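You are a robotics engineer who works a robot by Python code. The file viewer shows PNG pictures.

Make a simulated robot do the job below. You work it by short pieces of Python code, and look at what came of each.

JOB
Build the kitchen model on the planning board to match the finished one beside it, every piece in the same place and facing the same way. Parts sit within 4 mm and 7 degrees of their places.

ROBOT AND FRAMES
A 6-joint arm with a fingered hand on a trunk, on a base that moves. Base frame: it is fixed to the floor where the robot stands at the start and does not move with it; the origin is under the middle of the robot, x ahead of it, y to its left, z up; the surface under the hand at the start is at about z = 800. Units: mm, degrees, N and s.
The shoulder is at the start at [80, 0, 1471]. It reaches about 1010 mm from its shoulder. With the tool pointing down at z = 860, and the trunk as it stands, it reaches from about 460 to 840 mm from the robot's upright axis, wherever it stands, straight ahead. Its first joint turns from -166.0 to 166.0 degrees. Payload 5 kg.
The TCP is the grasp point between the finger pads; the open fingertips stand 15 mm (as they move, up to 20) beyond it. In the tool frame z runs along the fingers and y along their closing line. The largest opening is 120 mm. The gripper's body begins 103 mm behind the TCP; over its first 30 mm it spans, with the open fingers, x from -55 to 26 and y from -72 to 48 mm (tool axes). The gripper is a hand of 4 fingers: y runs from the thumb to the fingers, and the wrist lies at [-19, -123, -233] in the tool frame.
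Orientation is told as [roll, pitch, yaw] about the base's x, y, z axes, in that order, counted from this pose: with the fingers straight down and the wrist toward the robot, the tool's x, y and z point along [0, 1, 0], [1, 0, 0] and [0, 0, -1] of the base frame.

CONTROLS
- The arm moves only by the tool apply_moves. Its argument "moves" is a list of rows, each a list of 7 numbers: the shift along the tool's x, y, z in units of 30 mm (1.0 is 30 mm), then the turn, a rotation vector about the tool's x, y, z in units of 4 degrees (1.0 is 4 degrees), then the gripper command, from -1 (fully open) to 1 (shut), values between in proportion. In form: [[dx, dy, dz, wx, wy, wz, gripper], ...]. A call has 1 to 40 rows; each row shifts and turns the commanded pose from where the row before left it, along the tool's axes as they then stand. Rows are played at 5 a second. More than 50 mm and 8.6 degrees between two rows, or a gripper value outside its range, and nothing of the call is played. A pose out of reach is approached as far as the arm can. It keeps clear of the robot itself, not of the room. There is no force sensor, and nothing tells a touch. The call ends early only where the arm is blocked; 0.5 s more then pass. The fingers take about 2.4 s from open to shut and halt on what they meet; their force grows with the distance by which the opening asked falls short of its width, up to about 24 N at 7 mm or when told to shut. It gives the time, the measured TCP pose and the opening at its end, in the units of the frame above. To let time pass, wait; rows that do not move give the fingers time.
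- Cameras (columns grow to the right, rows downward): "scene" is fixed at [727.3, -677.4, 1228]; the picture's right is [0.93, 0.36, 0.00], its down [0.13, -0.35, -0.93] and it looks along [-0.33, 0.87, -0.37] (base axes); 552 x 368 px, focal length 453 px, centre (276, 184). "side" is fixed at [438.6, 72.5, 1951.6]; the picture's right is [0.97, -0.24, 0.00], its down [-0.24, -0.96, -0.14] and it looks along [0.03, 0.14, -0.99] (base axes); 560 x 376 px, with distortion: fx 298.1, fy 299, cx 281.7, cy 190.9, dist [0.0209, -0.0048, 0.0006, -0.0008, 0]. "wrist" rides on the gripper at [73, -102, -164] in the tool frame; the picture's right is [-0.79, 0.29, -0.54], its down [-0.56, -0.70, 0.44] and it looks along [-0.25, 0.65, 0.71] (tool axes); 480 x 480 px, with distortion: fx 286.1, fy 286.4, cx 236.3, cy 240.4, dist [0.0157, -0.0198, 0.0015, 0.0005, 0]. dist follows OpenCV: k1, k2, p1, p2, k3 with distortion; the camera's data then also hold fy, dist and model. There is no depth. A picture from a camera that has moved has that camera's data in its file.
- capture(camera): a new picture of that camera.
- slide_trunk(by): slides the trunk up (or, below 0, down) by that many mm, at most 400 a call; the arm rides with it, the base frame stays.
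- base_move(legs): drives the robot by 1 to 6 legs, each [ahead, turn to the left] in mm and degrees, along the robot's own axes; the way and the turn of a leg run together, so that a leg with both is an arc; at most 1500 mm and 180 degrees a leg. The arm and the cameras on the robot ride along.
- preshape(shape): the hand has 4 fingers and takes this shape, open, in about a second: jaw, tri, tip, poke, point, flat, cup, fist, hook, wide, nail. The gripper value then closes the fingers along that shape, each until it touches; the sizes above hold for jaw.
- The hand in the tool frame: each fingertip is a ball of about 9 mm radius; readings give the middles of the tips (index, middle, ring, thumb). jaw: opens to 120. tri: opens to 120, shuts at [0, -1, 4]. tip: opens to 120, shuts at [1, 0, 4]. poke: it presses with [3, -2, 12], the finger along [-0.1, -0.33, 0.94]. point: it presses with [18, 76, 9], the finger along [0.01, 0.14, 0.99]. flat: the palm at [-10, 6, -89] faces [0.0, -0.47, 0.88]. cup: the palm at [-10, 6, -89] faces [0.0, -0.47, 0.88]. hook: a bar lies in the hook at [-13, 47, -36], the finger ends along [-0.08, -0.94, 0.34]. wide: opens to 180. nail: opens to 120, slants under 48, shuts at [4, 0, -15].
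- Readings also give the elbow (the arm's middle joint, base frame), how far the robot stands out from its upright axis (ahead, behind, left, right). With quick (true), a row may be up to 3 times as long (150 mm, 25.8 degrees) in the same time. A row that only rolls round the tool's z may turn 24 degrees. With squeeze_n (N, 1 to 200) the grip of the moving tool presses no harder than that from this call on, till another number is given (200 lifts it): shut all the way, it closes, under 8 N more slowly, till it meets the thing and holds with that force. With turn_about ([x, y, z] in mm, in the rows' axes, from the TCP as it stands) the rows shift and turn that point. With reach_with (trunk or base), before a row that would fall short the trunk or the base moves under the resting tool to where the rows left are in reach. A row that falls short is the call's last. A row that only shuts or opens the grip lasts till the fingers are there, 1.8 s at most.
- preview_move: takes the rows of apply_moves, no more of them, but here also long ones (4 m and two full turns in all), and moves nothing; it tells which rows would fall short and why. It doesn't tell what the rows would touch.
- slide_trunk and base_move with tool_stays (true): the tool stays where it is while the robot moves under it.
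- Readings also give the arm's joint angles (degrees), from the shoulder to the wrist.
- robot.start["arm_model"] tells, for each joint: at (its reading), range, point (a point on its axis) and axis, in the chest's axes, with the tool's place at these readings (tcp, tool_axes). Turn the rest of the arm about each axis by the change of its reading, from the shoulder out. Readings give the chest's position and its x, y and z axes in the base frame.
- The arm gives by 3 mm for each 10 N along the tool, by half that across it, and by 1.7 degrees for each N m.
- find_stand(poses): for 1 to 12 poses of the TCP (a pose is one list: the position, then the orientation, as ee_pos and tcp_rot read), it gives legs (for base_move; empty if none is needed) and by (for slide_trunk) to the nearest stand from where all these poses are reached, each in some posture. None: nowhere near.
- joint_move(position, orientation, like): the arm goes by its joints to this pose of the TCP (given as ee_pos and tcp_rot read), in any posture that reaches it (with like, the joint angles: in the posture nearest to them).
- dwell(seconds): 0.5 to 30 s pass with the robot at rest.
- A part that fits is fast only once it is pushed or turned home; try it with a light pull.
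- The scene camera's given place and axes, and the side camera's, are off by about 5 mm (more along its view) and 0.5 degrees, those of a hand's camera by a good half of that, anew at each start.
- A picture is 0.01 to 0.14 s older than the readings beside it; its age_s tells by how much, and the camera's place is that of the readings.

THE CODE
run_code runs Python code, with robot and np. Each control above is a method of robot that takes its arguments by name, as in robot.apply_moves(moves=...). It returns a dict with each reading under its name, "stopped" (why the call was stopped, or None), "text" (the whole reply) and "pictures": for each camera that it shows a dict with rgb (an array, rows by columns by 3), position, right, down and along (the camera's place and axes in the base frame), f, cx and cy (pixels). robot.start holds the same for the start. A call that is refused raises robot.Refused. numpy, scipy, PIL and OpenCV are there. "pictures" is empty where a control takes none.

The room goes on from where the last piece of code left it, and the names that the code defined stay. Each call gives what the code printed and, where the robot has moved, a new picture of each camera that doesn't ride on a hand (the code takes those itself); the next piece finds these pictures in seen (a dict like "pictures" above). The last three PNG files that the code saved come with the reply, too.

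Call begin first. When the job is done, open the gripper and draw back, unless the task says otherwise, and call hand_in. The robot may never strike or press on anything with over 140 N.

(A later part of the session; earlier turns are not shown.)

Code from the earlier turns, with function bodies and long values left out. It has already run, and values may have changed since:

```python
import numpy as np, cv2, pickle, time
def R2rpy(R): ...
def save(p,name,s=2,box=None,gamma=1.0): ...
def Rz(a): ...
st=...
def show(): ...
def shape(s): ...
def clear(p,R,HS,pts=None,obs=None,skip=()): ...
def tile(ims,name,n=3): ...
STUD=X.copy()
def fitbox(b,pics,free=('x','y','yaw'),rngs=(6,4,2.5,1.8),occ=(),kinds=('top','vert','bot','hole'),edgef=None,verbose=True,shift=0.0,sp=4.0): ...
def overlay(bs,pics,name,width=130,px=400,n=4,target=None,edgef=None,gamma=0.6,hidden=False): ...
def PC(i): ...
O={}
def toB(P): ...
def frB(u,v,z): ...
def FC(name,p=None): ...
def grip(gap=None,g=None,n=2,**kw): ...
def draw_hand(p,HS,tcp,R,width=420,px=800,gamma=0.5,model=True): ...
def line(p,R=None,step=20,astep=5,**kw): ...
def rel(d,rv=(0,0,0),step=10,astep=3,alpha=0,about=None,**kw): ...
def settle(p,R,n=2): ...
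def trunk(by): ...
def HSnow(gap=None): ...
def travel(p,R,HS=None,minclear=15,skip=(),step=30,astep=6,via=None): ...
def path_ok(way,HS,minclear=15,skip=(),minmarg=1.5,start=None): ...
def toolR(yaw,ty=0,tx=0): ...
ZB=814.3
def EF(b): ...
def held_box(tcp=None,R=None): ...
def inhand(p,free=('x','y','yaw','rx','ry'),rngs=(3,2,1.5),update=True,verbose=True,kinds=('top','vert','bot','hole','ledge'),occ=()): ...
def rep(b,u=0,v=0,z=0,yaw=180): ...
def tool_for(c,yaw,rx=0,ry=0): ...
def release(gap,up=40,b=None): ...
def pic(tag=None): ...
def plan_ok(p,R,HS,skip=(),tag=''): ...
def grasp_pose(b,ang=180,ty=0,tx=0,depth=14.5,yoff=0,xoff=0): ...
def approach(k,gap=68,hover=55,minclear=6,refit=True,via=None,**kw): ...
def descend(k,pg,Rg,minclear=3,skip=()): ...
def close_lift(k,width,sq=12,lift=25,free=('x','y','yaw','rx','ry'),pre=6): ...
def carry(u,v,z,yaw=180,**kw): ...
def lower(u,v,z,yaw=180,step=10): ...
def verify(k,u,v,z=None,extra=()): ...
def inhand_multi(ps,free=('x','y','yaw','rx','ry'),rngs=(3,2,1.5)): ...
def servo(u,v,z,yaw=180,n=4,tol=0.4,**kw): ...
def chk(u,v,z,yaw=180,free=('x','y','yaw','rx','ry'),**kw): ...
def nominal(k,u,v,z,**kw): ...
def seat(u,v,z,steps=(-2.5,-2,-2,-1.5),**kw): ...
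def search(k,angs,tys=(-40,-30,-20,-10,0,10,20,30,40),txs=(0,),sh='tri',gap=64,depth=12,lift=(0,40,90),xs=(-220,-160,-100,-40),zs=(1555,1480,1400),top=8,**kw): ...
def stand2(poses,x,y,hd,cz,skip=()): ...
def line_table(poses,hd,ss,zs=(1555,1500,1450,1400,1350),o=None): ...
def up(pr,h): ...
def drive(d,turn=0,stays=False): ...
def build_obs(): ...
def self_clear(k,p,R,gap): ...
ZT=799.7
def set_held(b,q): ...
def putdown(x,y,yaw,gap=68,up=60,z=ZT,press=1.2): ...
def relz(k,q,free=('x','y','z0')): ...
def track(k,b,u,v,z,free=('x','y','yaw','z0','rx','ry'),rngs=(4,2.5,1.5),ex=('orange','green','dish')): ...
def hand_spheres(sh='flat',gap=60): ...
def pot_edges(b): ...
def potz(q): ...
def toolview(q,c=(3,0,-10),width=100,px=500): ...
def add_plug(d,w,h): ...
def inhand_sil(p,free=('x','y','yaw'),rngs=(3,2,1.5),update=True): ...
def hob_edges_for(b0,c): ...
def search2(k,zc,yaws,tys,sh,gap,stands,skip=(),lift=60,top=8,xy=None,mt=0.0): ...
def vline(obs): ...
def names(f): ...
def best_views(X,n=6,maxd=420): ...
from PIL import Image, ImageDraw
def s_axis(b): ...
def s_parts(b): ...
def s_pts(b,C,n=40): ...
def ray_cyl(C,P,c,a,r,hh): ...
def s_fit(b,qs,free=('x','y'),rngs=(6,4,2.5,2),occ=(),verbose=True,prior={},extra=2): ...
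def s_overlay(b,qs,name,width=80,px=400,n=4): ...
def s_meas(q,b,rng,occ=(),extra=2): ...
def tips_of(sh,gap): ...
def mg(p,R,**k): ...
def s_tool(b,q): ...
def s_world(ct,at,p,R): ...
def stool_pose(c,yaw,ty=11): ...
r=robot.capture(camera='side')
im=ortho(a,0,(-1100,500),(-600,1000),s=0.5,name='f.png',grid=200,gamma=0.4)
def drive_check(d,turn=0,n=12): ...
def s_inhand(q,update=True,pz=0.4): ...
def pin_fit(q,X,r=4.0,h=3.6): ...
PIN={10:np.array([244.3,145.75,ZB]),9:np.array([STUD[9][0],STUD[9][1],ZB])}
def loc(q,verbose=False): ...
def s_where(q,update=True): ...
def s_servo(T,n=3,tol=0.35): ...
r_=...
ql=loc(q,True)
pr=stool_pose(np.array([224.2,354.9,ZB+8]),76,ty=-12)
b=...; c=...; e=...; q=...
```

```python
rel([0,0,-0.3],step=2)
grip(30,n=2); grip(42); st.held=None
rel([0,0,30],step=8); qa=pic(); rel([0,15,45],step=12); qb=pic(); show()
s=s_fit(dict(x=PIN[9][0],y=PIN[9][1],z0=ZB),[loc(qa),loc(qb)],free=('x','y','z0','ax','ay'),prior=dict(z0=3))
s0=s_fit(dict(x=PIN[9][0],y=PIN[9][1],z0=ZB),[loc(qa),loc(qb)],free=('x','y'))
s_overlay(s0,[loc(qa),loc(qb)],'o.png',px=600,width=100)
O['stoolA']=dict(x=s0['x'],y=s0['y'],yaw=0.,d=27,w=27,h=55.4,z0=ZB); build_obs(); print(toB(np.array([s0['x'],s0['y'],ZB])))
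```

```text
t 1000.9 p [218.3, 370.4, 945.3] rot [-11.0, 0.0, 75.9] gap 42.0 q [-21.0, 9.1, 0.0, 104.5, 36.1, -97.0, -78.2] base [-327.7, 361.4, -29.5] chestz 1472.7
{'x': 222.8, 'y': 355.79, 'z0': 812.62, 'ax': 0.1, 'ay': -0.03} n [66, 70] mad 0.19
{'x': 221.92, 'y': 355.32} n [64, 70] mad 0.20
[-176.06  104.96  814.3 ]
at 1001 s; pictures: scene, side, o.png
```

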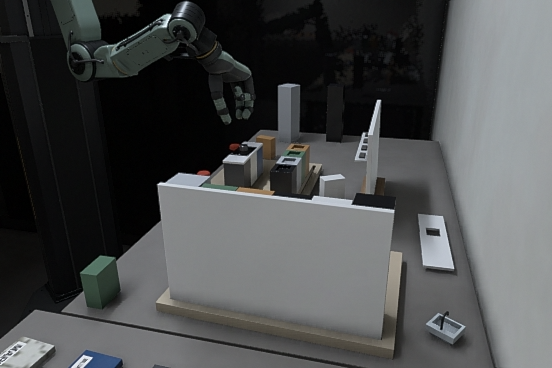

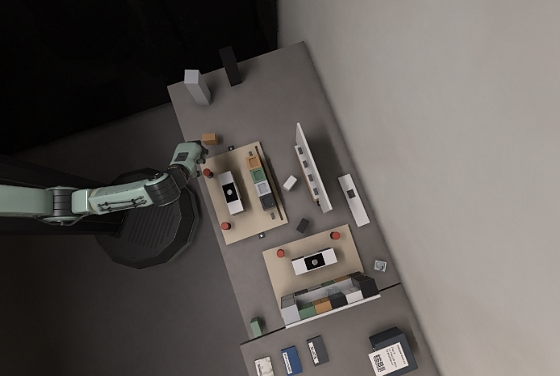

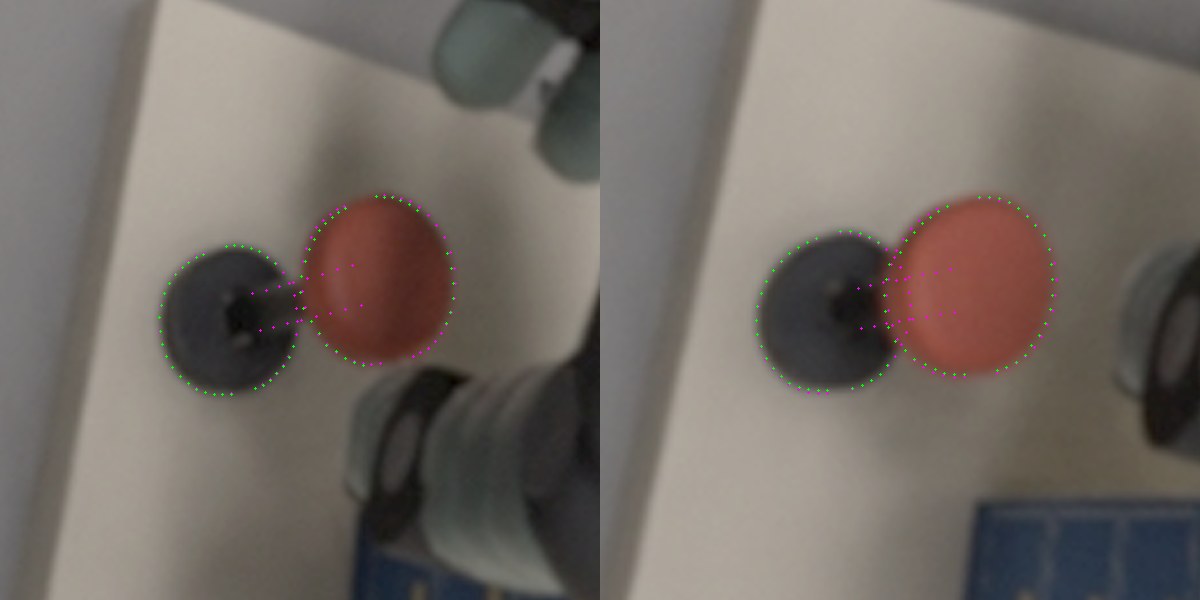

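```python
travel(np.array([260,330,1020.]),toolR(10,0),minclear=15); print(clear(st.cp,st.cR,hand_spheres('tip',120))); shape('tip'); grip(44); print(drive_check(170)); drive(170)
Hd=hand_spheres('tip',43)
a=[]
for ty in (0,5,10,15,20,25):
    p,R=grasp_pose(O['w_white'],ang=180,ty=ty,depth=13)
    c=min([clear(p+[0,0,h],R,Hd,skip=('w_white','table')) for h in (0,40,80,120)],key=lambda t:t[0]); a.append('%d:%.0f%s/%.0f'%(ty,c[0],c[1][:3],min(mg(p,R),mg(p+[0,0,120],R))))
print(a)
for xy in ((420,545),(440,530),(380,540)):
  for fy in (128,150,170):
    b=dict(O['w_white'],x=xy[0],y=xy[1],yaw=fy); p,R=grasp_pose(b,ang=180,ty=14,depth=13); p2,R2=grasp_pose(b,ang=90,ty=-8,depth=10)
    print(xy,fy,clear(p,R,Hd,skip=('table',)),round(min(mg(p,R),mg(p+[0,0,120],R))),clear(p2,R2,hand_spheres('tip',66),skip=('table',)))
```

```text
(np.float64(116.77124433112195), 'top_isl')
(np.float64(101.10007057686842), 'pot')
t 1010.3 p [407.7, 246.4, 1020.3] rot [0.1, -0.2, 9.9] gap 43.5 q [-25.1, 9.9, 0.0, 117.1, 8.7, -90.6, -11.3] base [-182.7, 275.7, -29.7] chestz 1474.5
['0:11led/25', '5:16led/28', '10:20led/31', '15:23ove/31', '20:18ove/28', '25:14ove/26']
(420, 545) 128 (np.float64(38.43536221092873), 'fridge') 19 (np.float64(66.03278471676686), 'fridge')
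(420, 545) 150 (np.float64(58.89707273254918), 'fridge') 30 (np.float64(66.06291322467655), 'board')
(420, 545) 170 (np.float64(56.341386779828696), 'fridge') 28 (np.float64(60.252616945404114), 'board')
(440, 530) 128 (np.float64(53.38182178183942), 'fridge') 21 (np.float64(61.251243395920724), 'board')
(440, 530) 150 (np.float64(63.39764688215992), 'board') 32 (np.float64(50.86246612864336), 'board')
(440, 530) 170 (np.float64(63.687478191188674), 'board') 30 (np.float64(45.431730524669014), 'board')
(380, 540) 128 (np.float64(40.79235538702453), 'fridge') 16 (np.float64(52.64168706007567), 'w_orange')
(380, 540) 150 (np.float64(37.880834822642456), 'fridge') 26 (np.float64(61.86938973732195), 'w_orange')
(380, 540) 170 (np.float64(50.8121791600246), 'fridge') 23 (np.float64(59.528375350481525), 'board')
at 1010 s; pictures: scene, side
```

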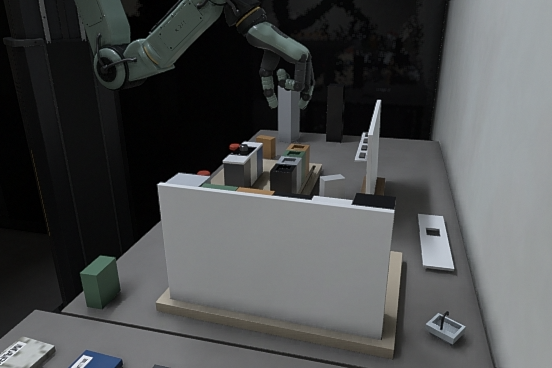

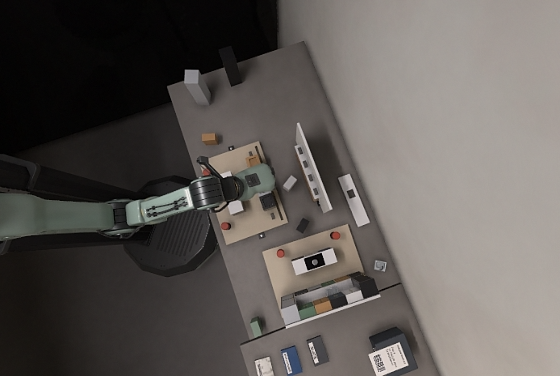

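```python
pg,Rg=approach('w_white',gap=44,hover=55,ang=180,ty=14,depth=13); show(); overlay([O['w_white']],[st.pics[-1]],'o.png',width=160,px=600,n=1); print(O['w_white'])
```

```text
grasp clear 23.6 oven marg 31.4
{'x': 515.05, 'y': 245.72, 'yaw': 127.8} n 67 views 1 mad 0.11
 seen-known [1.88 0.31 0.1 ]
t 1014.2 p [512.9, 244.6, 901.4] rot [14.1, -0.1, -52.3] gap 43.5 q [-36.6, 16.4, 0.0, 84.8, -26.2, -71.6, 65.9] base [-182.7, 275.7, -29.7] chestz 1474.5
{'x': np.float64(514.1089070698507), 'y': np.float64(245.56446252530066), 'yaw': np.float64(127.74590005050351), 'd': 27, 'w': 49.8, 'h': 59, 'z0': 799.7}
at 1014 s; pictures: scene, side, pre.png, o.png
```

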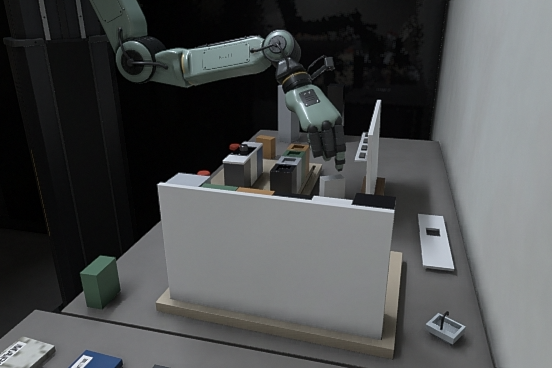

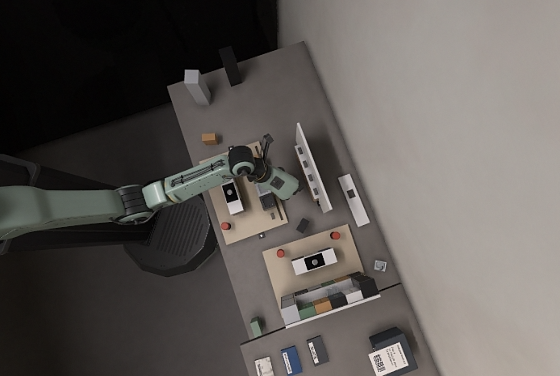

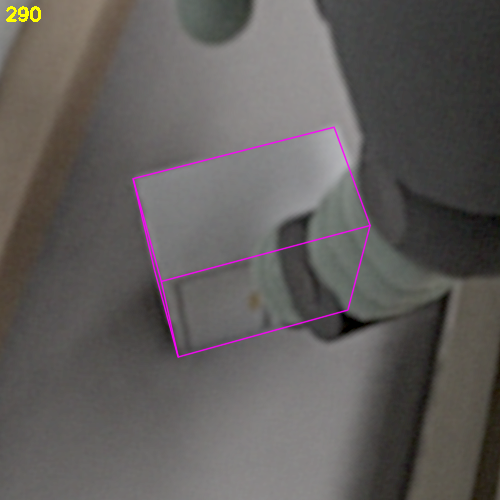

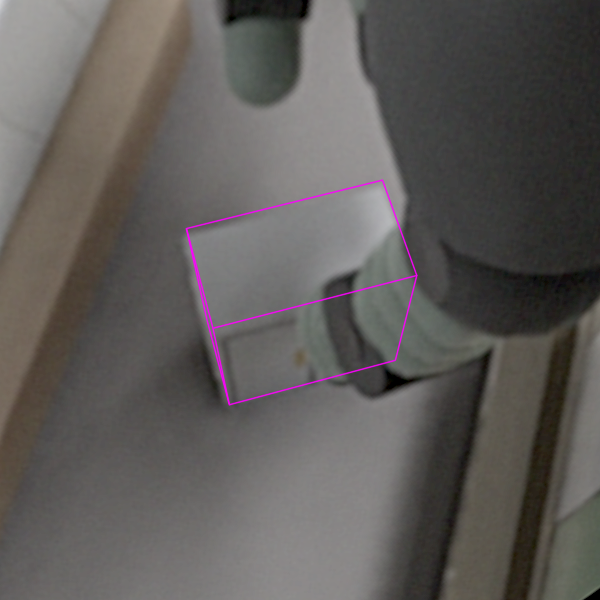

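```python
descend('w_white',pg,Rg); close_lift('w_white',27,sq=8,lift=25); show(); overlay([held_box()],[st.pics[-1]],'o.png',width=140,px=600,n=1); print(held_box())
```

```text
gap 21.0 [[2.1, 19.5, 4.7], [-10.9, -3.2, -69.5], [-32.7, -6.6, -77.5], [0.0, -21.1, 3.2]]
inhand d [0.9  1.35 0.   1.33 0.   0.  ]
inhand d [-1.67  0.58  0.   -2.34  1.06 -1.15]
 gap 21.0 ct [-9.04 -2.09 44.56]
t 1023.2 p [514.0, 245.4, 869.6] rot [13.8, 0.0, -52.0] gap 21.0 q [-36.5, 16.6, 0.0, 79.3, -26.9, -66.9, 67.7] base [-182.7, 275.7, -29.7] chestz 1474.5
{'x': np.float64(513.5938772125485), 'y': np.float64(247.76358125287183), 'yaw': np.float64(126.97362762612792), 'd': 27, 'w': 49.8, 'h': 59, 'z0': np.float64(824.6032875419813), 'rx': np.float64(1.2630905529294343), 'ry': np.float64(-1.193928739362008)}
at 1023 s; pictures: scene, side, lift.png, o.png
```

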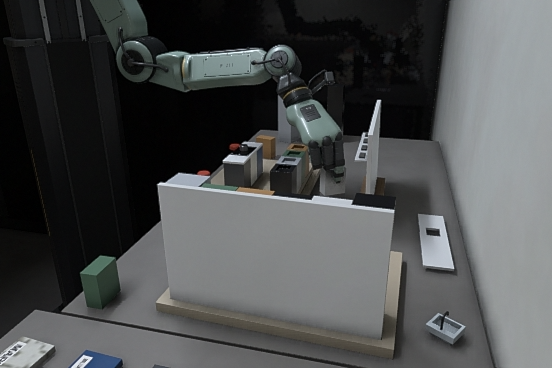

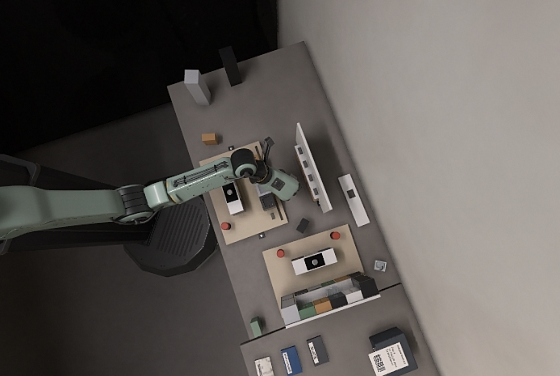

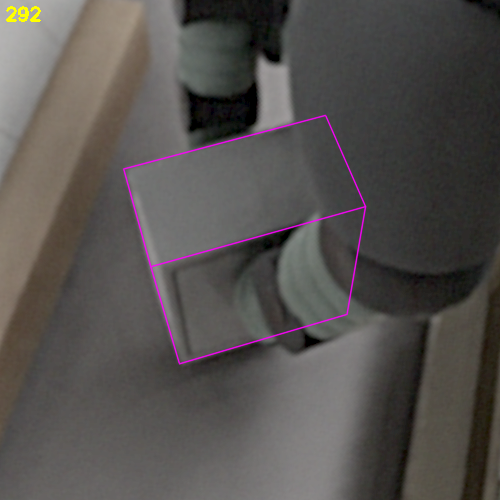

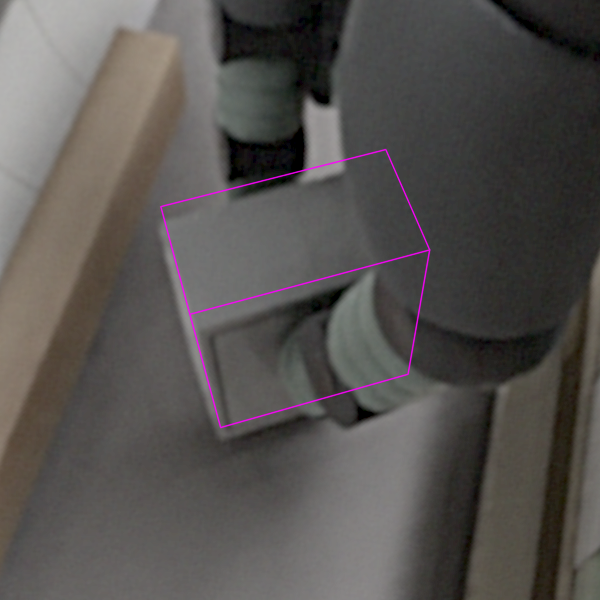

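```python
line(st.cp+[-6,0,70],st.cR,step=15)
p1,R1=tool_for(np.array([415,560,ZT+60]),165); plan_ok(p1,R1,HSnow())
travel(p1,R1,minclear=14,step=22,astep=4); q=pic(); inhand(q); show()
putdown(415,560,165,gap=44,up=60); print(O['w_white']); overlay([O['w_white']],[PC(len(st.pics)-1)],'o.png',width=160,px=600,n=1)
```

```text
clear 58.4 table marg 28.2
inhand d [ 0.74  0.37  0.   -1.39 -0.81  0.86]
t 1028.7 p [414.3, 557.3, 906.3] rot [15.3, -1.2, -14.2] gap 20.5 q [-65.2, 13.3, 0.0, 89.3, -21.3, -67.7, 56.6] base [-182.7, 275.7, -29.7] chestz 1474.5
 down: read z -0.4
{'x': 415.45, 'y': 558.63, 'yaw': 168.89} n 69 views 1 mad 0.14
{'x': 415.446733686433, 'y': 558.6264856877312, 'yaw': 168.88825075941838, 'd': 27, 'w': 49.8, 'h': 59, 'z0': 799.7, 'rx': 0, 'ry': 0}
at 1038 s; pictures: scene, side, o.png
```

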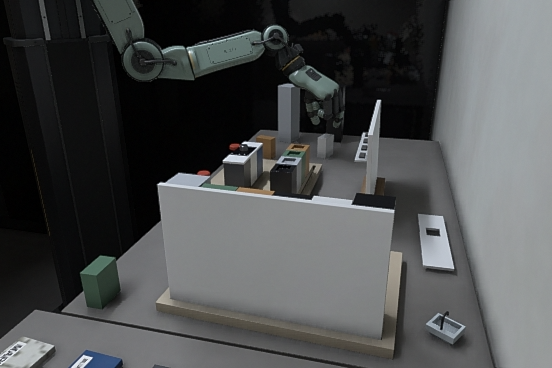

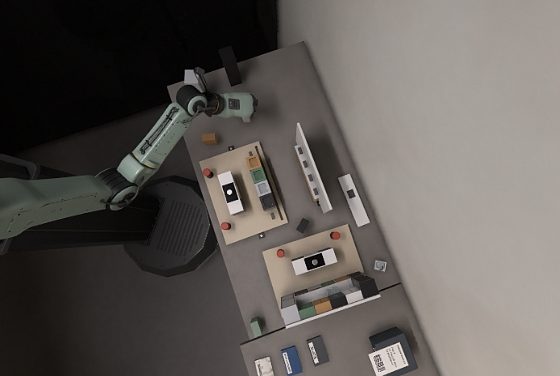

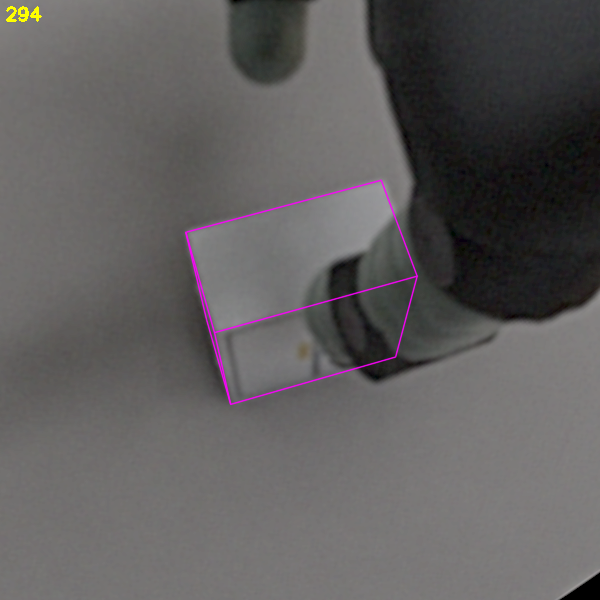

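```python
np.set_printoptions(linewidth=200,suppress=True)
H=hand_spheres('tip',0); print(np.round(H,0).astype(int).tolist())
Hn=hand_spheres('nail',48); print(np.round(Hn[Hn[:,2]>-45],1).tolist())
ids=[i for i,p in enumerate(st.pics) if p.get('shape')=='nail']; print([(i,st.pics[i]['gap'],np.round(st.pics[i]['tips'],0)[[0,3]].tolist()) for i in ids])
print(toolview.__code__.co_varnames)
ims=[toolview(PC(i),c=(3,0,-10),width=120,px=400) for i in ids[::max(1,len(ids)//8)][:8]]
tile(ims,'n.png',n=4)
```

```text
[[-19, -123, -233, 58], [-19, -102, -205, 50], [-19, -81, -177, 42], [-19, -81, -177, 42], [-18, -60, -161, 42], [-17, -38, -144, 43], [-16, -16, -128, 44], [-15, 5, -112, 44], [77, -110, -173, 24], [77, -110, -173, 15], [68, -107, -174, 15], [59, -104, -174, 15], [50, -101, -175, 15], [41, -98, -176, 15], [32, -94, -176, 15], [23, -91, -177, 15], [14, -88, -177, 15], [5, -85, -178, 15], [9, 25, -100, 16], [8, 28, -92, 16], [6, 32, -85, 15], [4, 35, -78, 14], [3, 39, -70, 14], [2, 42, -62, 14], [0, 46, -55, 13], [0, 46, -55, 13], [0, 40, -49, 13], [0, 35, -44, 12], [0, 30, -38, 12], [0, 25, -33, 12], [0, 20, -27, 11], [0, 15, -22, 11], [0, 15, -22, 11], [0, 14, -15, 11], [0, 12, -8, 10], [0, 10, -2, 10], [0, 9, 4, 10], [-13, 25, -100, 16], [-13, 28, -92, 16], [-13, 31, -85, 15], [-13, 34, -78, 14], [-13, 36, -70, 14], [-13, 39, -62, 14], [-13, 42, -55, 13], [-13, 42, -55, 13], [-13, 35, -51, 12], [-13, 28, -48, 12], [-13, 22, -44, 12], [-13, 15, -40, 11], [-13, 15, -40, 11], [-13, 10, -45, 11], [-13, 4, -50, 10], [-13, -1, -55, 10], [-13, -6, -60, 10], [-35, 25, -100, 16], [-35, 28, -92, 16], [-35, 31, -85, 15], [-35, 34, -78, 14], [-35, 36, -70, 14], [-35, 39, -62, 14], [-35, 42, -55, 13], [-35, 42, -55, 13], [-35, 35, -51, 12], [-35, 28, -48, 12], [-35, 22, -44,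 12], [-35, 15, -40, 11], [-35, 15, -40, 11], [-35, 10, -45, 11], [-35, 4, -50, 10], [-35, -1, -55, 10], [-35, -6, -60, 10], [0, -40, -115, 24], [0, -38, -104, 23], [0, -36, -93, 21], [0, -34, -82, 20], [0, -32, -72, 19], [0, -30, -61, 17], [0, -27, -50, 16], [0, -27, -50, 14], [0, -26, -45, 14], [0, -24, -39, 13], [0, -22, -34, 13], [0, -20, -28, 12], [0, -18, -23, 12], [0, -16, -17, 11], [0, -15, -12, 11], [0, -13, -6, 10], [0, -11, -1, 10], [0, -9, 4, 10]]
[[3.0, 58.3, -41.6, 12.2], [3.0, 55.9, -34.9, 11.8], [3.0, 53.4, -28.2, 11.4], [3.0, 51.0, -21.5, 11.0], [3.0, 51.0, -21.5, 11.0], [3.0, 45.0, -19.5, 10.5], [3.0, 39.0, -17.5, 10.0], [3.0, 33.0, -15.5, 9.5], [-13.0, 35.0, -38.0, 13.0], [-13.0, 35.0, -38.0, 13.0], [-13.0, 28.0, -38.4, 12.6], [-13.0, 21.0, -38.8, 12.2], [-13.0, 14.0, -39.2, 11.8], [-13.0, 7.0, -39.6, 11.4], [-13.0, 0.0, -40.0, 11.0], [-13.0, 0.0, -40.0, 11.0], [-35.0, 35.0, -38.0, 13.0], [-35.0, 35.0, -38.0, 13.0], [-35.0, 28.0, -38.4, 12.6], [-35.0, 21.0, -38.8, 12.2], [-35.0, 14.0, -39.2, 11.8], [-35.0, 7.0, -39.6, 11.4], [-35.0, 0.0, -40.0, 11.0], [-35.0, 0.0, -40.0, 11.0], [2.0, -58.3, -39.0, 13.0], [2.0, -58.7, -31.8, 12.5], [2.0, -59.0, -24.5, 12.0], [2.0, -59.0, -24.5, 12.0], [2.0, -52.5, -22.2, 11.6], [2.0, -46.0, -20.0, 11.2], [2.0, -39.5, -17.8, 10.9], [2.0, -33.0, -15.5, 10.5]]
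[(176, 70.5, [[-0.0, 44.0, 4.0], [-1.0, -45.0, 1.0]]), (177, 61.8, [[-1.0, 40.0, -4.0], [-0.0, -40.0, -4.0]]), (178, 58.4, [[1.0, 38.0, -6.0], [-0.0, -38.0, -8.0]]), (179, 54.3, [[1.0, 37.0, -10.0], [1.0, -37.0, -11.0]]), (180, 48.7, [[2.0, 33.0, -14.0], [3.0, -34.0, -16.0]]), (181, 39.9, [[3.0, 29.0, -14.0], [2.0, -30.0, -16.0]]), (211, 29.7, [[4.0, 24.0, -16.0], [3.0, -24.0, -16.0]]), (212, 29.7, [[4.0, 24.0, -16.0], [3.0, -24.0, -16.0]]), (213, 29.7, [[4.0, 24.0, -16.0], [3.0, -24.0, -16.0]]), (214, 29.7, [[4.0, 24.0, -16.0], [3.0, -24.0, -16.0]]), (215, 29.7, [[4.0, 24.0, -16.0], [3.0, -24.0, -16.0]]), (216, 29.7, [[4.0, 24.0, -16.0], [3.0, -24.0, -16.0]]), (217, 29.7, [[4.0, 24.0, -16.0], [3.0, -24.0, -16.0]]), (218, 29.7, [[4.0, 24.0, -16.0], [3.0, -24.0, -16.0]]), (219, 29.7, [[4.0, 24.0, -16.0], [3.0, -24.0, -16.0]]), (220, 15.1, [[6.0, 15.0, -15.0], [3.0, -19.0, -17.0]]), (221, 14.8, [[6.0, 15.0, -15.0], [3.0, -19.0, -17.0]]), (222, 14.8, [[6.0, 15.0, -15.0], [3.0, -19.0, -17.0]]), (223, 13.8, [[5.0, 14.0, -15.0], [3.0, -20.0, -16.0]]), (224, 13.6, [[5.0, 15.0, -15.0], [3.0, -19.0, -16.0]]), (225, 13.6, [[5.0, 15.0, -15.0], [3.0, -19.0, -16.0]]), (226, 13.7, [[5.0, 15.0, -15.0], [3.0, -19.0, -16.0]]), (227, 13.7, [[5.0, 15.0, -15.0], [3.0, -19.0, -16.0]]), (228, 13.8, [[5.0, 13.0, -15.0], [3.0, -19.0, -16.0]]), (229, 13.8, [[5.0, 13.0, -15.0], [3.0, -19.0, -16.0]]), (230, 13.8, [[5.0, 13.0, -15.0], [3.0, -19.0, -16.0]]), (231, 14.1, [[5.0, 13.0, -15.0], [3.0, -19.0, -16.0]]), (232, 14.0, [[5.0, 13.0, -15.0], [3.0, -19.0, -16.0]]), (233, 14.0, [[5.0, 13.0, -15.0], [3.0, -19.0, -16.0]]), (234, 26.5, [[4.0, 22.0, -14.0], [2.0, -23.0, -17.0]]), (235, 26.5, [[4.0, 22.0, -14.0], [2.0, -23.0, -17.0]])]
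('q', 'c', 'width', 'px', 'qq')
at 1038 s; pictures: n.png
```

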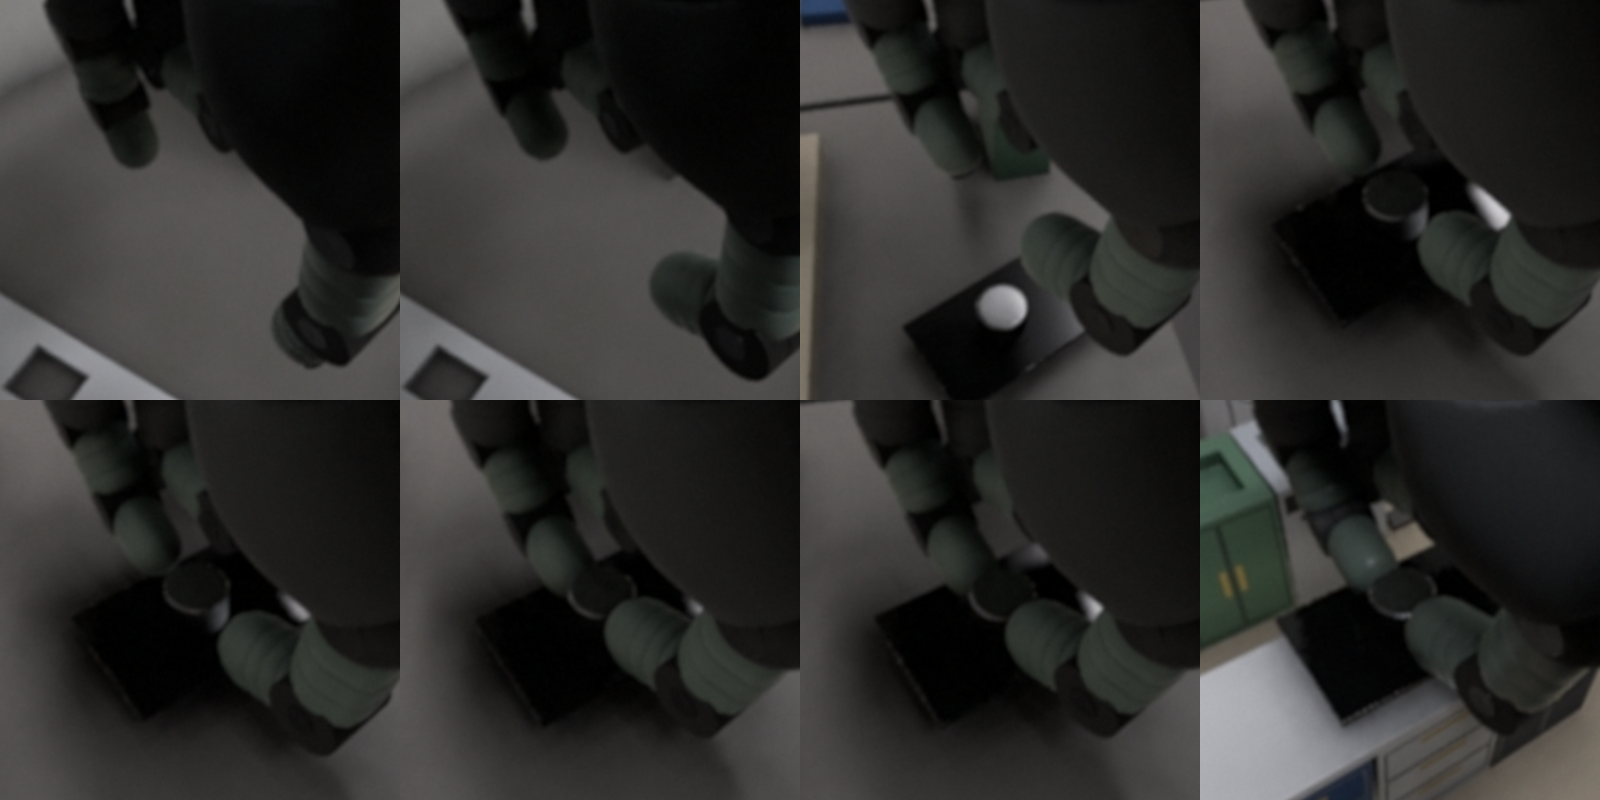

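```python
print(toB(np.array([O['top_long']['x'],O['top_long']['y'],800])), O['top_long'])
print(R2rpy(toolR(96,0,20)), toolR(96,0,20).round(2))
def idx_tip(gap): return np.array([0,gap/2+9,4.5])
def drag_pose(u,v,yaw,ty,tx,gap,z=811.5):
    R=toolR(yaw,ty,tx); return frB(u,v,z)-R@idx_tip(gap),R
def drag_eval(u,v,yaw,ty,tx,gap,H):
    p,R=drag_pose(u,v,yaw,ty,tx,gap); W=p+H[:,:3]@R.T
    far=np.linalg.norm(H[:,:3]-idx_tip(gap),axis=1)>22
    low=(W[far,2]-H[far,3]).min()-809
    c=clear(p,R,H,skip=('table','top_long')); return c[0],c[1],low
out=[]
for gap in (40,70):
  H=hand_spheres('tip',gap)
  for yaw in (60,72,84,96,108,-60,-72,-84,-96):
    for ty in (-16,-8,0,8,16):
      for tx in (-40,-30,-20,-10,10,20,30,40):
        r0=drag_eval(314,-149,yaw,ty,tx,gap,H)
        if r0[2]<6: continue
        best=max([(min(drag_eval(u,v,yaw,ty,tx,gap,H)[0] for v in (-100,30,160,260)),u) for u in (270,285,300)])
        out.append((round(min(r0[0],best[0]+5)),round(r0[0]),r0[1],round(best[0]),best[1],gap,yaw,ty,tx,round(r0[2])))
out.sort(key=lambda t:-t[0])
for o in out[:25]: print(o)
```

```text
[ 313.9  -174.41  800.  ] {'x': 738.0851043789723, 'y': 127.9690054648954, 'yaw': 186.86885551303104, 'd': 49.998013913542074, 'w': 203.13086018038368, 'h': 6, 'z0': 804.1409308434951, 'hd': 24.429208835167703, 'hw': 30.73119933170911, 'hy': -25.649711633246564, 'hx': 0.2670947803517227}
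[ 0. 20. 96.] [[-0.99 -0.1   0.04]
 [-0.1   0.93 -0.34]
 [ 0.   -0.34 -0.94]]
(11, 18, 'room', 6, 300, 40, -60, 16, 40, 7)
(11, 11, 'room', 9, 300, 70, -60, 0, 10, 8)
(10, 10, 'panel', 11, 270, 70, 108, -8, 40, 7)
(10, 10, 'room', 16, 300, 70, -60, 8, 30, 11)
(9, 18, 'panel', 4, 300, 40, -60, 8, 20, 13)
(9, 9, 'panel', 12, 270, 70, 96, -8, 40, 7)
(9, 14, 'room', 4, 300, 70, 108, -8, 30, 11)
(7, 7, 'panel', 8, 270, 70, 96, -8, 30, 11)
(7, 18, 'panel', 2, 300, 70, -60, 16, 40, 7)
(6, 6, 'panel', 3, 270, 70, 84, -8, 20, 14)
(5, 13, 'panel', 0, 300, 70, -60, 8, 20, 14)
(5, 5, 'room', 7, 300, 70, -72, 8, 20, 14)
(4, 4, 'room', 18, 300, 40, -60, 8, 30, 11)
(4, 4, 'room', 12, 270, 70, 84, -8, 40, 7)
(4, 14, 'room', -1, 270, 70, 96, -8, 20, 14)
(3, 3, 'panel', 13, 270, 70, 72, -8, 30, 11)
(3, 3, 'panel', 13, 270, 70, 84, -8, 30, 11)
(3, 15, 'panel', -2, 285, 70, 108, -16, 30, 10)
(3, 9, 'panel', -2, 300, 70, -72, 8, 10, 8)
(2, 10, 'panel', -3, 270, 40, 108, -8, 30, 11)
(2, 3, 'room', -3, 300, 40, -96, 16, 20, 12)
(2, 2, 'room', 0, 300, 70, 108, -8, 20, 14)
(1, 1, 'panel', 3, 270, 40, 108, -8, 40, 7)
(1, 1, 'room', 9, 300, 40, -72, 8, 20, 13)
(1, 10, 'panel', -4, 300, 40, -72, 16, 40, 7)
at 1038 s; pictures: none, as the robot has not moved
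```

```python
from scipy.optimize import minimize
HG={g:hand_spheres('tip',g) for g in (50,70,90,110)}
def opt_att(stations,x0,gap,ufree=None):
    H=HG[gap]
    def f(x):
        vals=[drag_eval(u if ufree is None else x[3],v,x[0],x[1],x[2],gap,H) for u,v in stations]
        return -min(min(r[0] for r in vals),(vals[0][2]-7)*6+15)
    x0=np.array(list(x0)+([ufree] if ufree else []),float)
    s=minimize(f,x0,method='Nelder-Mead',options=dict(initial_simplex=np.vstack([x0]+[x0+8*e for e in np.eye(len(x0))]),maxfev=260,xatol=.3,fatol=.1))
    return round(-s.fun,1),s.x.round(1)
for gap in (70,110):
  for x0 in ((96,-8,35),(70,-8,35),(-60,8,30),(-30,8,35),(30,-8,35)):
    print(gap,x0,'start',opt_att([(314,-149)],x0,gap),'lane',opt_att([(0,v) for v in (-100,30,160,260)],x0,gap,ufree=280))
```

```text
70 (96, -8, 35) start (np.float64(18.0), array([125. ,  -5.6,  40. ])) lane (np.float64(23.9), array([111.1,   3.2,  37.4, 256.9]))
70 (70, -8, 35) start (np.float64(31.6), array([115.4, -24.2,  21.8])) lane (np.float64(24.1), array([ 99.2,   3.6,  37.1, 251.1]))
70 (-60, 8, 30) start (np.float64(25.1), array([-50. ,   7.2,  26.4])) lane (np.float64(31.1), array([-41.3,   3.8,  33.8, 289.7]))
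70 (-30, 8, 35) start (np.float64(23.6), array([-49.9,  13.4,  36.2])) lane (np.float64(30.9), array([-41.4,   3.7,  34. , 288.4]))
70 (30, -8, 35) start (np.float64(12.0), array([ 7.9, 12.7, 15.1])) lane (np.float64(14.8), array([ 35. ,   1.7,  25.9, 288.2]))
110 (96, -8, 35) start (np.float64(34.8), array([ 92.4, -22.5,   8.7])) lane (np.float64(30.0), array([105.2,   0. ,  34.4, 259.9]))
110 (70, -8, 35) start (np.float64(13.5), array([79.3, -9.2, 33.1])) lane (np.float64(31.8), array([ 83.6,   1.9,  33.7, 257.1]))
110 (-60, 8, 30) start (np.float64(28.6), array([-48.7,   7.5,  31.2])) lane (np.float64(28.4), array([-47. ,  -3.4,  22.1, 302.4]))
110 (-30, 8, 35) start (np.float64(28.6), array([-48.7,   7.4,  31. ])) lane (np.float64(30.5), array([-45.3,   5.3,  31.1, 308.8]))
110 (30, -8, 35) start (np.float64(16.0), array([32.1,  6.2, 18.6])) lane (np.float64(31.5), array([ 87.1,   1.6,  33.7, 257.1]))
at 1038 s; pictures: none, as the robot has not moved
```

```python
GAPD=110; H=HG[110]; ATT=(-47,6,30)
DP=[(314,-149),(308,-110),(304,-40),(302,60),(300,160),(285,230),(255,290),(240,330),(237,360)]
poses=[drag_pose(u,v,*ATT,GAPD) for u,v in DP]
print([tuple(np.round([r[0],r[2]]))+(r[1],) for r in (drag_eval(u,v,*ATT,GAPD,H) for u,v in DP)])
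poses2=poses+[(poses[0][0]+[0,0,100],poses[0][1]),(poses[-1][0]+[0,0,60],poses[0][1])]
line_table(poses2,-29.7,(50,100,150,200,250),zs=(1555,1500,1474,1430,1400))
```

```text
[(np.float64(27.0), np.float64(11.0), 'room'), (np.float64(25.0), np.float64(11.0), 'panel'), (np.float64(21.0), np.float64(11.0), 'panel'), (np.float64(19.0), np.float64(11.0), 'panel'), (np.float64(25.0), np.float64(11.0), 'panel'), (np.float64(56.0), np.float64(11.0), 'room'), (np.float64(86.0), np.float64(11.0), 'room'), (np.float64(95.0), np.float64(11.0), 'tallK'), (np.float64(91.0), np.float64(11.0), 'tallK')]
  z\s        50      100      150      200      250
 1555        --       --       --       --       --
 1500        --       --       --       --       --
 1474        --       --       --       --       --
 1430        --       --       --       --       --
 1400        --       --       --       --    5/ 37
at 1038 s; pictures: none, as the robot has not moved
```

```python
for ub in (-460,-420,-380):
  for vb in (-40,20,80):
    X=frB(ub,vb,0)
    for hd in (-30,6):
        print(ub,vb,X[:2].round(),hd,[None if (r_:=stand2(poses2,X[0],X[1],hd,cz)) is None else (round(r_[0]),round(r_[1])) for cz in (1500,1460,1420,1380)])
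print(robot.start['text'][-900:])
```

```text
-460 -40 [-46. 182.] -30 [None, None, None, None]
-460 -40 [-46. 182.] 6 [None, None, None, (11, 42)]
-460 20 [-52. 242.] -30 [None, None, None, (14, 44)]
-460 20 [-52. 242.] 6 [None, (20, 44), (19, 44), (13, 43)]
-460 80 [-58. 301.] -30 [None, None, (22, 44), (17, 44)]
-460 80 [-58. 301.] 6 [None, None, (18, 44), (12, 42)]
-420 -40 [ -6. 186.] -30 [None, None, None, (7, 39)]
-420 -40 [ -6. 186.] 6 [None, (17, 44), (12, 44), (6, 37)]
-420 20 [-12. 246.] -30 [None, (15, 44), (14, 44), (8, 39)]
-420 20 [-12. 246.] 6 [(25, 44), (19, 44), (13, 44), (8, 37)]
-420 80 [-18. 305.] -30 [(18, 44), (22, 44), (16, 44), (10, 39)]
-420 80 [-18. 305.] 6 [(18, 44), (20, 44), (14, 44), (8, 36)]
-380 -40 [ 34. 190.] -30 [None, None, (8, 41), (3, 33)]
-380 -40 [ 34. 190.] 6 [(19, 44), (13, 44), (7, 39), (2, 31)]
-380 20 [ 28. 250.] -30 [(21, 44), (15, 44), (9, 41), (4, 34)]
-380 20 [ 28. 250.] 6 [(20, 44), (14, 44), (9, 39), (3, 32)]
-380 80 [ 22. 309.] -30 [(23, 44), (16, 44), (11, 41), (5, 34)]
-380 80 [ 22. 309.] 6 [(22, 44), (16, 44), (10, 39), (4, 32)]
t: 0.0
ee_pos: [383.3, 602.6, 1090.7]
tcp_rot: [0.0, 0.0, 0.0]
finger_gap: 119.5
shape: jaw
fingertips: [[8.1, 68.5, 3.5], [-14.1, 68.9, 4.7], [-36.3, 68.9, 0.4], [0.5, -68.5, 2.2]]
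joint angles: [-72.8, 41.1, 0.0, 78.6, -36.3, -103.9, 58.7]
elbow: [167.0, 284.6, 1185.8]
trunk travel left (down, up): [-750.0, 90.0]
robot x, y, heading: [0.8, -0.5, 0.2]
stands out: [476.0, 296.0, 694.0, 338.0]
chest position: [-0.6, 1.0, 1470.6]
chest axes: [[1.0, 0.0, -0.0001], [0.0, 1.0, -0.0002], [0.0001, 0.0002, 1.0]]
at 1038 s; pictures: none, as the robot has not moved
```

```python
def base(): return np.array(st.r['robot x, y, heading'],float)
def wrap(a): return (a+180)%360-180
def sim_legs(legs):
    H=HSnow(); b=base(); B0=np.r_[b[:2],0]; B=B0.copy(); hd=b[2]; worst=(1e9,''); leg=1e9
    for d,turn in legs:
        for t in np.linspace(0,1,10):
            th=np.radians(turn*t); loc_=np.array([d*t,0,0.]) if abs(turn)<1e-6 else d/np.radians(turn)*np.array([np.sin(th),1-np.cos(th),0])
            Bt=B+Rz(hd)@loc_; Rr=Rz(hd+turn*t-b[2]); c=clear(Bt+Rr@(st.cp-B0),Rr@st.cR,H)
            if c[0]<worst[0]: worst=c
            leg=min(leg,np.hypot(Bt[0]-270,Bt[1]+240),np.hypot(Bt[0]-232,Bt[1]+298))
        B=Bt; hd+=turn
    return worst,leg,(B[:2].round(),hd)
def legs_to(x,y,hd):
    b=base(); d=np.array([x,y])-b[:2]; L=np.linalg.norm(d); a=np.degrees(np.arctan2(d[1],d[0]))
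    if abs(wrap(a-b[2]))+abs(wrap(hd-a))>abs(wrap(a+180-b[2]))+abs(wrap(hd-a-180)): a+=180; L=-L
    legs=[(0,wrap(a-b[2])),(L,0)]+([(0,wrap(hd-a))] if hd is not None else [])
    return [l for l in legs if abs(l[0])>3 or abs(l[1])>1.5]
def go_stand(x,y,hd,minclear=35):
    legs=legs_to(x,y,hd); r=sim_legs(legs); print(np.round(legs,1).tolist(),r)
    assert r[0][0]>minclear and r[1]>370
    for d,t in legs: drive(d,t)
travel(np.array([340,330,1090.]),toolR(-30,6),minclear=15); go_stand(-12,265,-3.7); trunk(1495-st.chest[2]); show()
print(stand2(poses2,*base(),st.chest[2]))
```

```text
[[0.0, 26.1], [171.0, 0.0]] ((np.float64(129.38447524986668), 'fridge'), np.float64(578.4021092630974), (array([-12., 265.]), np.float64(-3.58678256400459)))
t 1044.5 p [261.0, 558.5, 1091.9] rot [5.8, 0.2, -3.6] gap 42.6 q [-49.5, 9.6, 0.0, 132.3, -25.8, -110.5, 35.9] base [-183.6, 276.4, -2.9] chestz 1474.5
t 1048.0 p [432.4, 549.2, 1092.5] rot [5.8, 0.2, -3.6] gap 42.6 q [-49.5, 9.6, 0.0, 132.3, -25.8, -110.5, 35.9] base [-10.0, 266.9, -3.0] chestz 1473.1
t 1050.0 p [432.8, 549.5, 1113.7] rot [5.8, 0.1, -3.6] gap 42.6 q [-49.5, 9.6, 0.0, 132.3, -25.8, -110.5, 35.9] base [-10.0, 266.9, -3.0] chestz 1494.6
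t 1050.0 p [432.8, 549.5, 1113.7] rot [5.8, 0.1, -3.6] gap 42.6 q [-49.5, 9.6, 0.0, 132.3, -25.8, -110.5, 35.9] base [-10.0, 266.9, -3.0] chestz 1494.6
(np.float64(24.19837302051046), np.float64(44.205699218548574))
at 1050 s; pictures: scene, side
```

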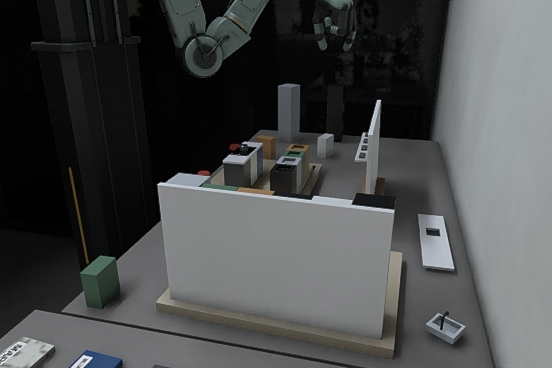

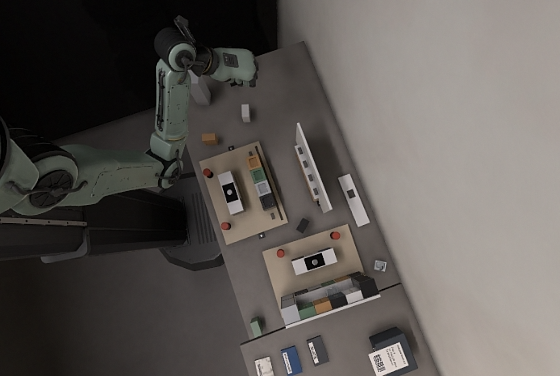

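```python
pe,Rd=drag_pose(290,260,*ATT,GAPD,z=860)
travel(pe+[-30,0,100],Rd,minclear=20); grip(110); travel(pe,Rd,minclear=20); q=pic(); show(); print(q['tips'],q['gap'])
H=HSnow()
for z in (811.5,830,850):
  for u in (300,306,312):
    print(z,u,[ (round(c[0]),c[1][:4]) for c in (clear(*drag_pose(u,v,*ATT,GAPD,z=z),H,skip=('table','top_long')) for v in (160,60,-40,-110,-149))])
im=draw_hand(q,H,q['tcp'],q['R']); 
r=robot.capture(camera='scene'); im2=draw_hand(FC('scene',r['pictures']['scene']),H,q['tcp'],q['R'],width=520); tile([im,im2],'h.png',n=2)
```

```text
t 1056.9 p [628.9, 592.0, 895.5] rot [6.8, 29.8, -43.8] gap 111.8 q [-31.7, 35.1, 0.0, 56.6, -5.3, -84.3, 76.3] base [-10.0, 266.9, -3.0] chestz 1494.6
[[0.0, 63.4, 5.5], [-11.1, -4.7, -56.2], [-33.1, -8.9, -64.7], [0.6, -65.2, 4.0]] 111.8
811.5 300 [(25, 'pane'), (17, 'pane'), (17, 'pane'), (17, 'pane'), (17, 'pane')]
811.5 306 [(31, 'pane'), (23, 'pane'), (23, 'pane'), (23, 'pane'), (23, 'pane')]
811.5 312 [(29, 'room'), (29, 'pane'), (29, 'pane'), (29, 'pane'), (29, 'pane')]
830 300 [(30, 'pane'), (23, 'pane'), (23, 'pane'), (23, 'pane'), (23, 'pane')]
830 306 [(35, 'room'), (29, 'pane'), (29, 'pane'), (29, 'pane'), (29, 'pane')]
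830 312 [(29, 'room'), (29, 'room'), (29, 'room'), (29, 'room'), (29, 'room')]
850 300 [(34, 'pane'), (28, 'pane'), (23, 'pane'), (23, 'pane'), (23, 'pane')]
850 306 [(35, 'room'), (34, 'pane'), (29, 'pane'), (29, 'pane'), (29, 'pane')]
850 312 [(29, 'room'), (29, 'room'), (29, 'room'), (29, 'room'), (29, 'room')]
Traceback (most recent call last):
  File "code142", line 7, in <module>
    im=draw_hand(q,H,q['tcp'],q['R']);
cv2.error: OpenCV(4.12.0) /io/opencv/modules/imgproc/src/drawing.cpp:1912: error: (-215:Assertion failed) radius >= 0 && thickness <= MAX_THICKNESS && 0 <= shift && shift <= XY_SHIFT in function 'circle'
at 1057 s; pictures: scene, side
```

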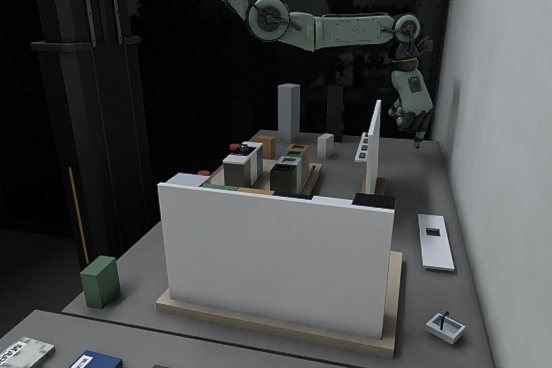

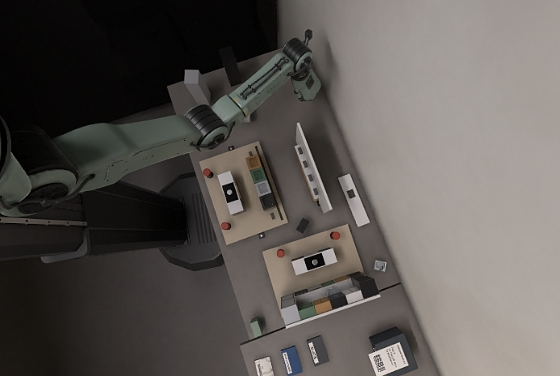

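```python
r=robot.capture(camera='scene'); im2=draw_hand(FC('scene',r['pictures']['scene']),H,q['tcp'],q['R'],width=560)
(im2 if isinstance(im2,Image.Image) else Image.fromarray(im2)).save('h.png')
way=[drag_pose(u,v,*ATT,GAPD,z=850) for u,v in ((312,230),(312,100),(312,-60),(313,-149))]
print(path_ok(way,H,minclear=20))
```

```text
(True, (28.1, 'room'), np.float64(30.683260549773777))
at 1057 s; pictures: h.png
```

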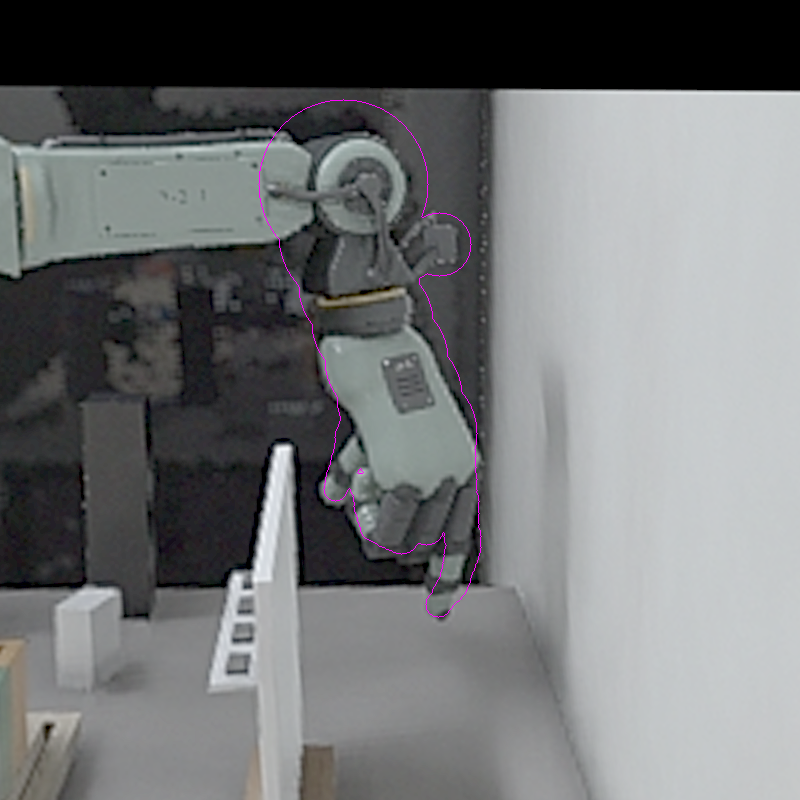

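```python
travel(way[1][0],Rd,via=way[:1],minclear=20,step=20); qa=pic()
travel(way[3][0],Rd,via=way[2:3],minclear=20,step=20); settle(way[3][0],Rd); qb=pic(); show()
b=fitbox(O['top_long'],[qa,qb],free=('x','y','yaw'),occ=()); print(toB(np.array([b['x'],b['y'],800])).round(1))
b2=fitbox(O['top_long'],[qb],free=('x','y','yaw'),occ=())
overlay([b2],[qa,qb],'o.png',width=260,px=600,n=2); save(qb,'w.png',2)
```

```text
t 1065.9 p [695.0, 189.1, 885.4] rot [7.1, 29.8, -43.3] gap 111.8 q [7.7, 35.6, 0.0, 53.9, 0.9, -80.2, 36.3] base [-10.0, 266.9, -3.0] chestz 1494.6
{'x': 739.69, 'y': 128.06, 'yaw': 186.92} n 158 views 2 mad 0.56
[ 315.5 -174.5  800. ]
{'x': 739.55, 'y': 127.9, 'yaw': 186.7} n 87 views 1 mad 0.57
at 1066 s; pictures: scene, side, o.png, w.png
```

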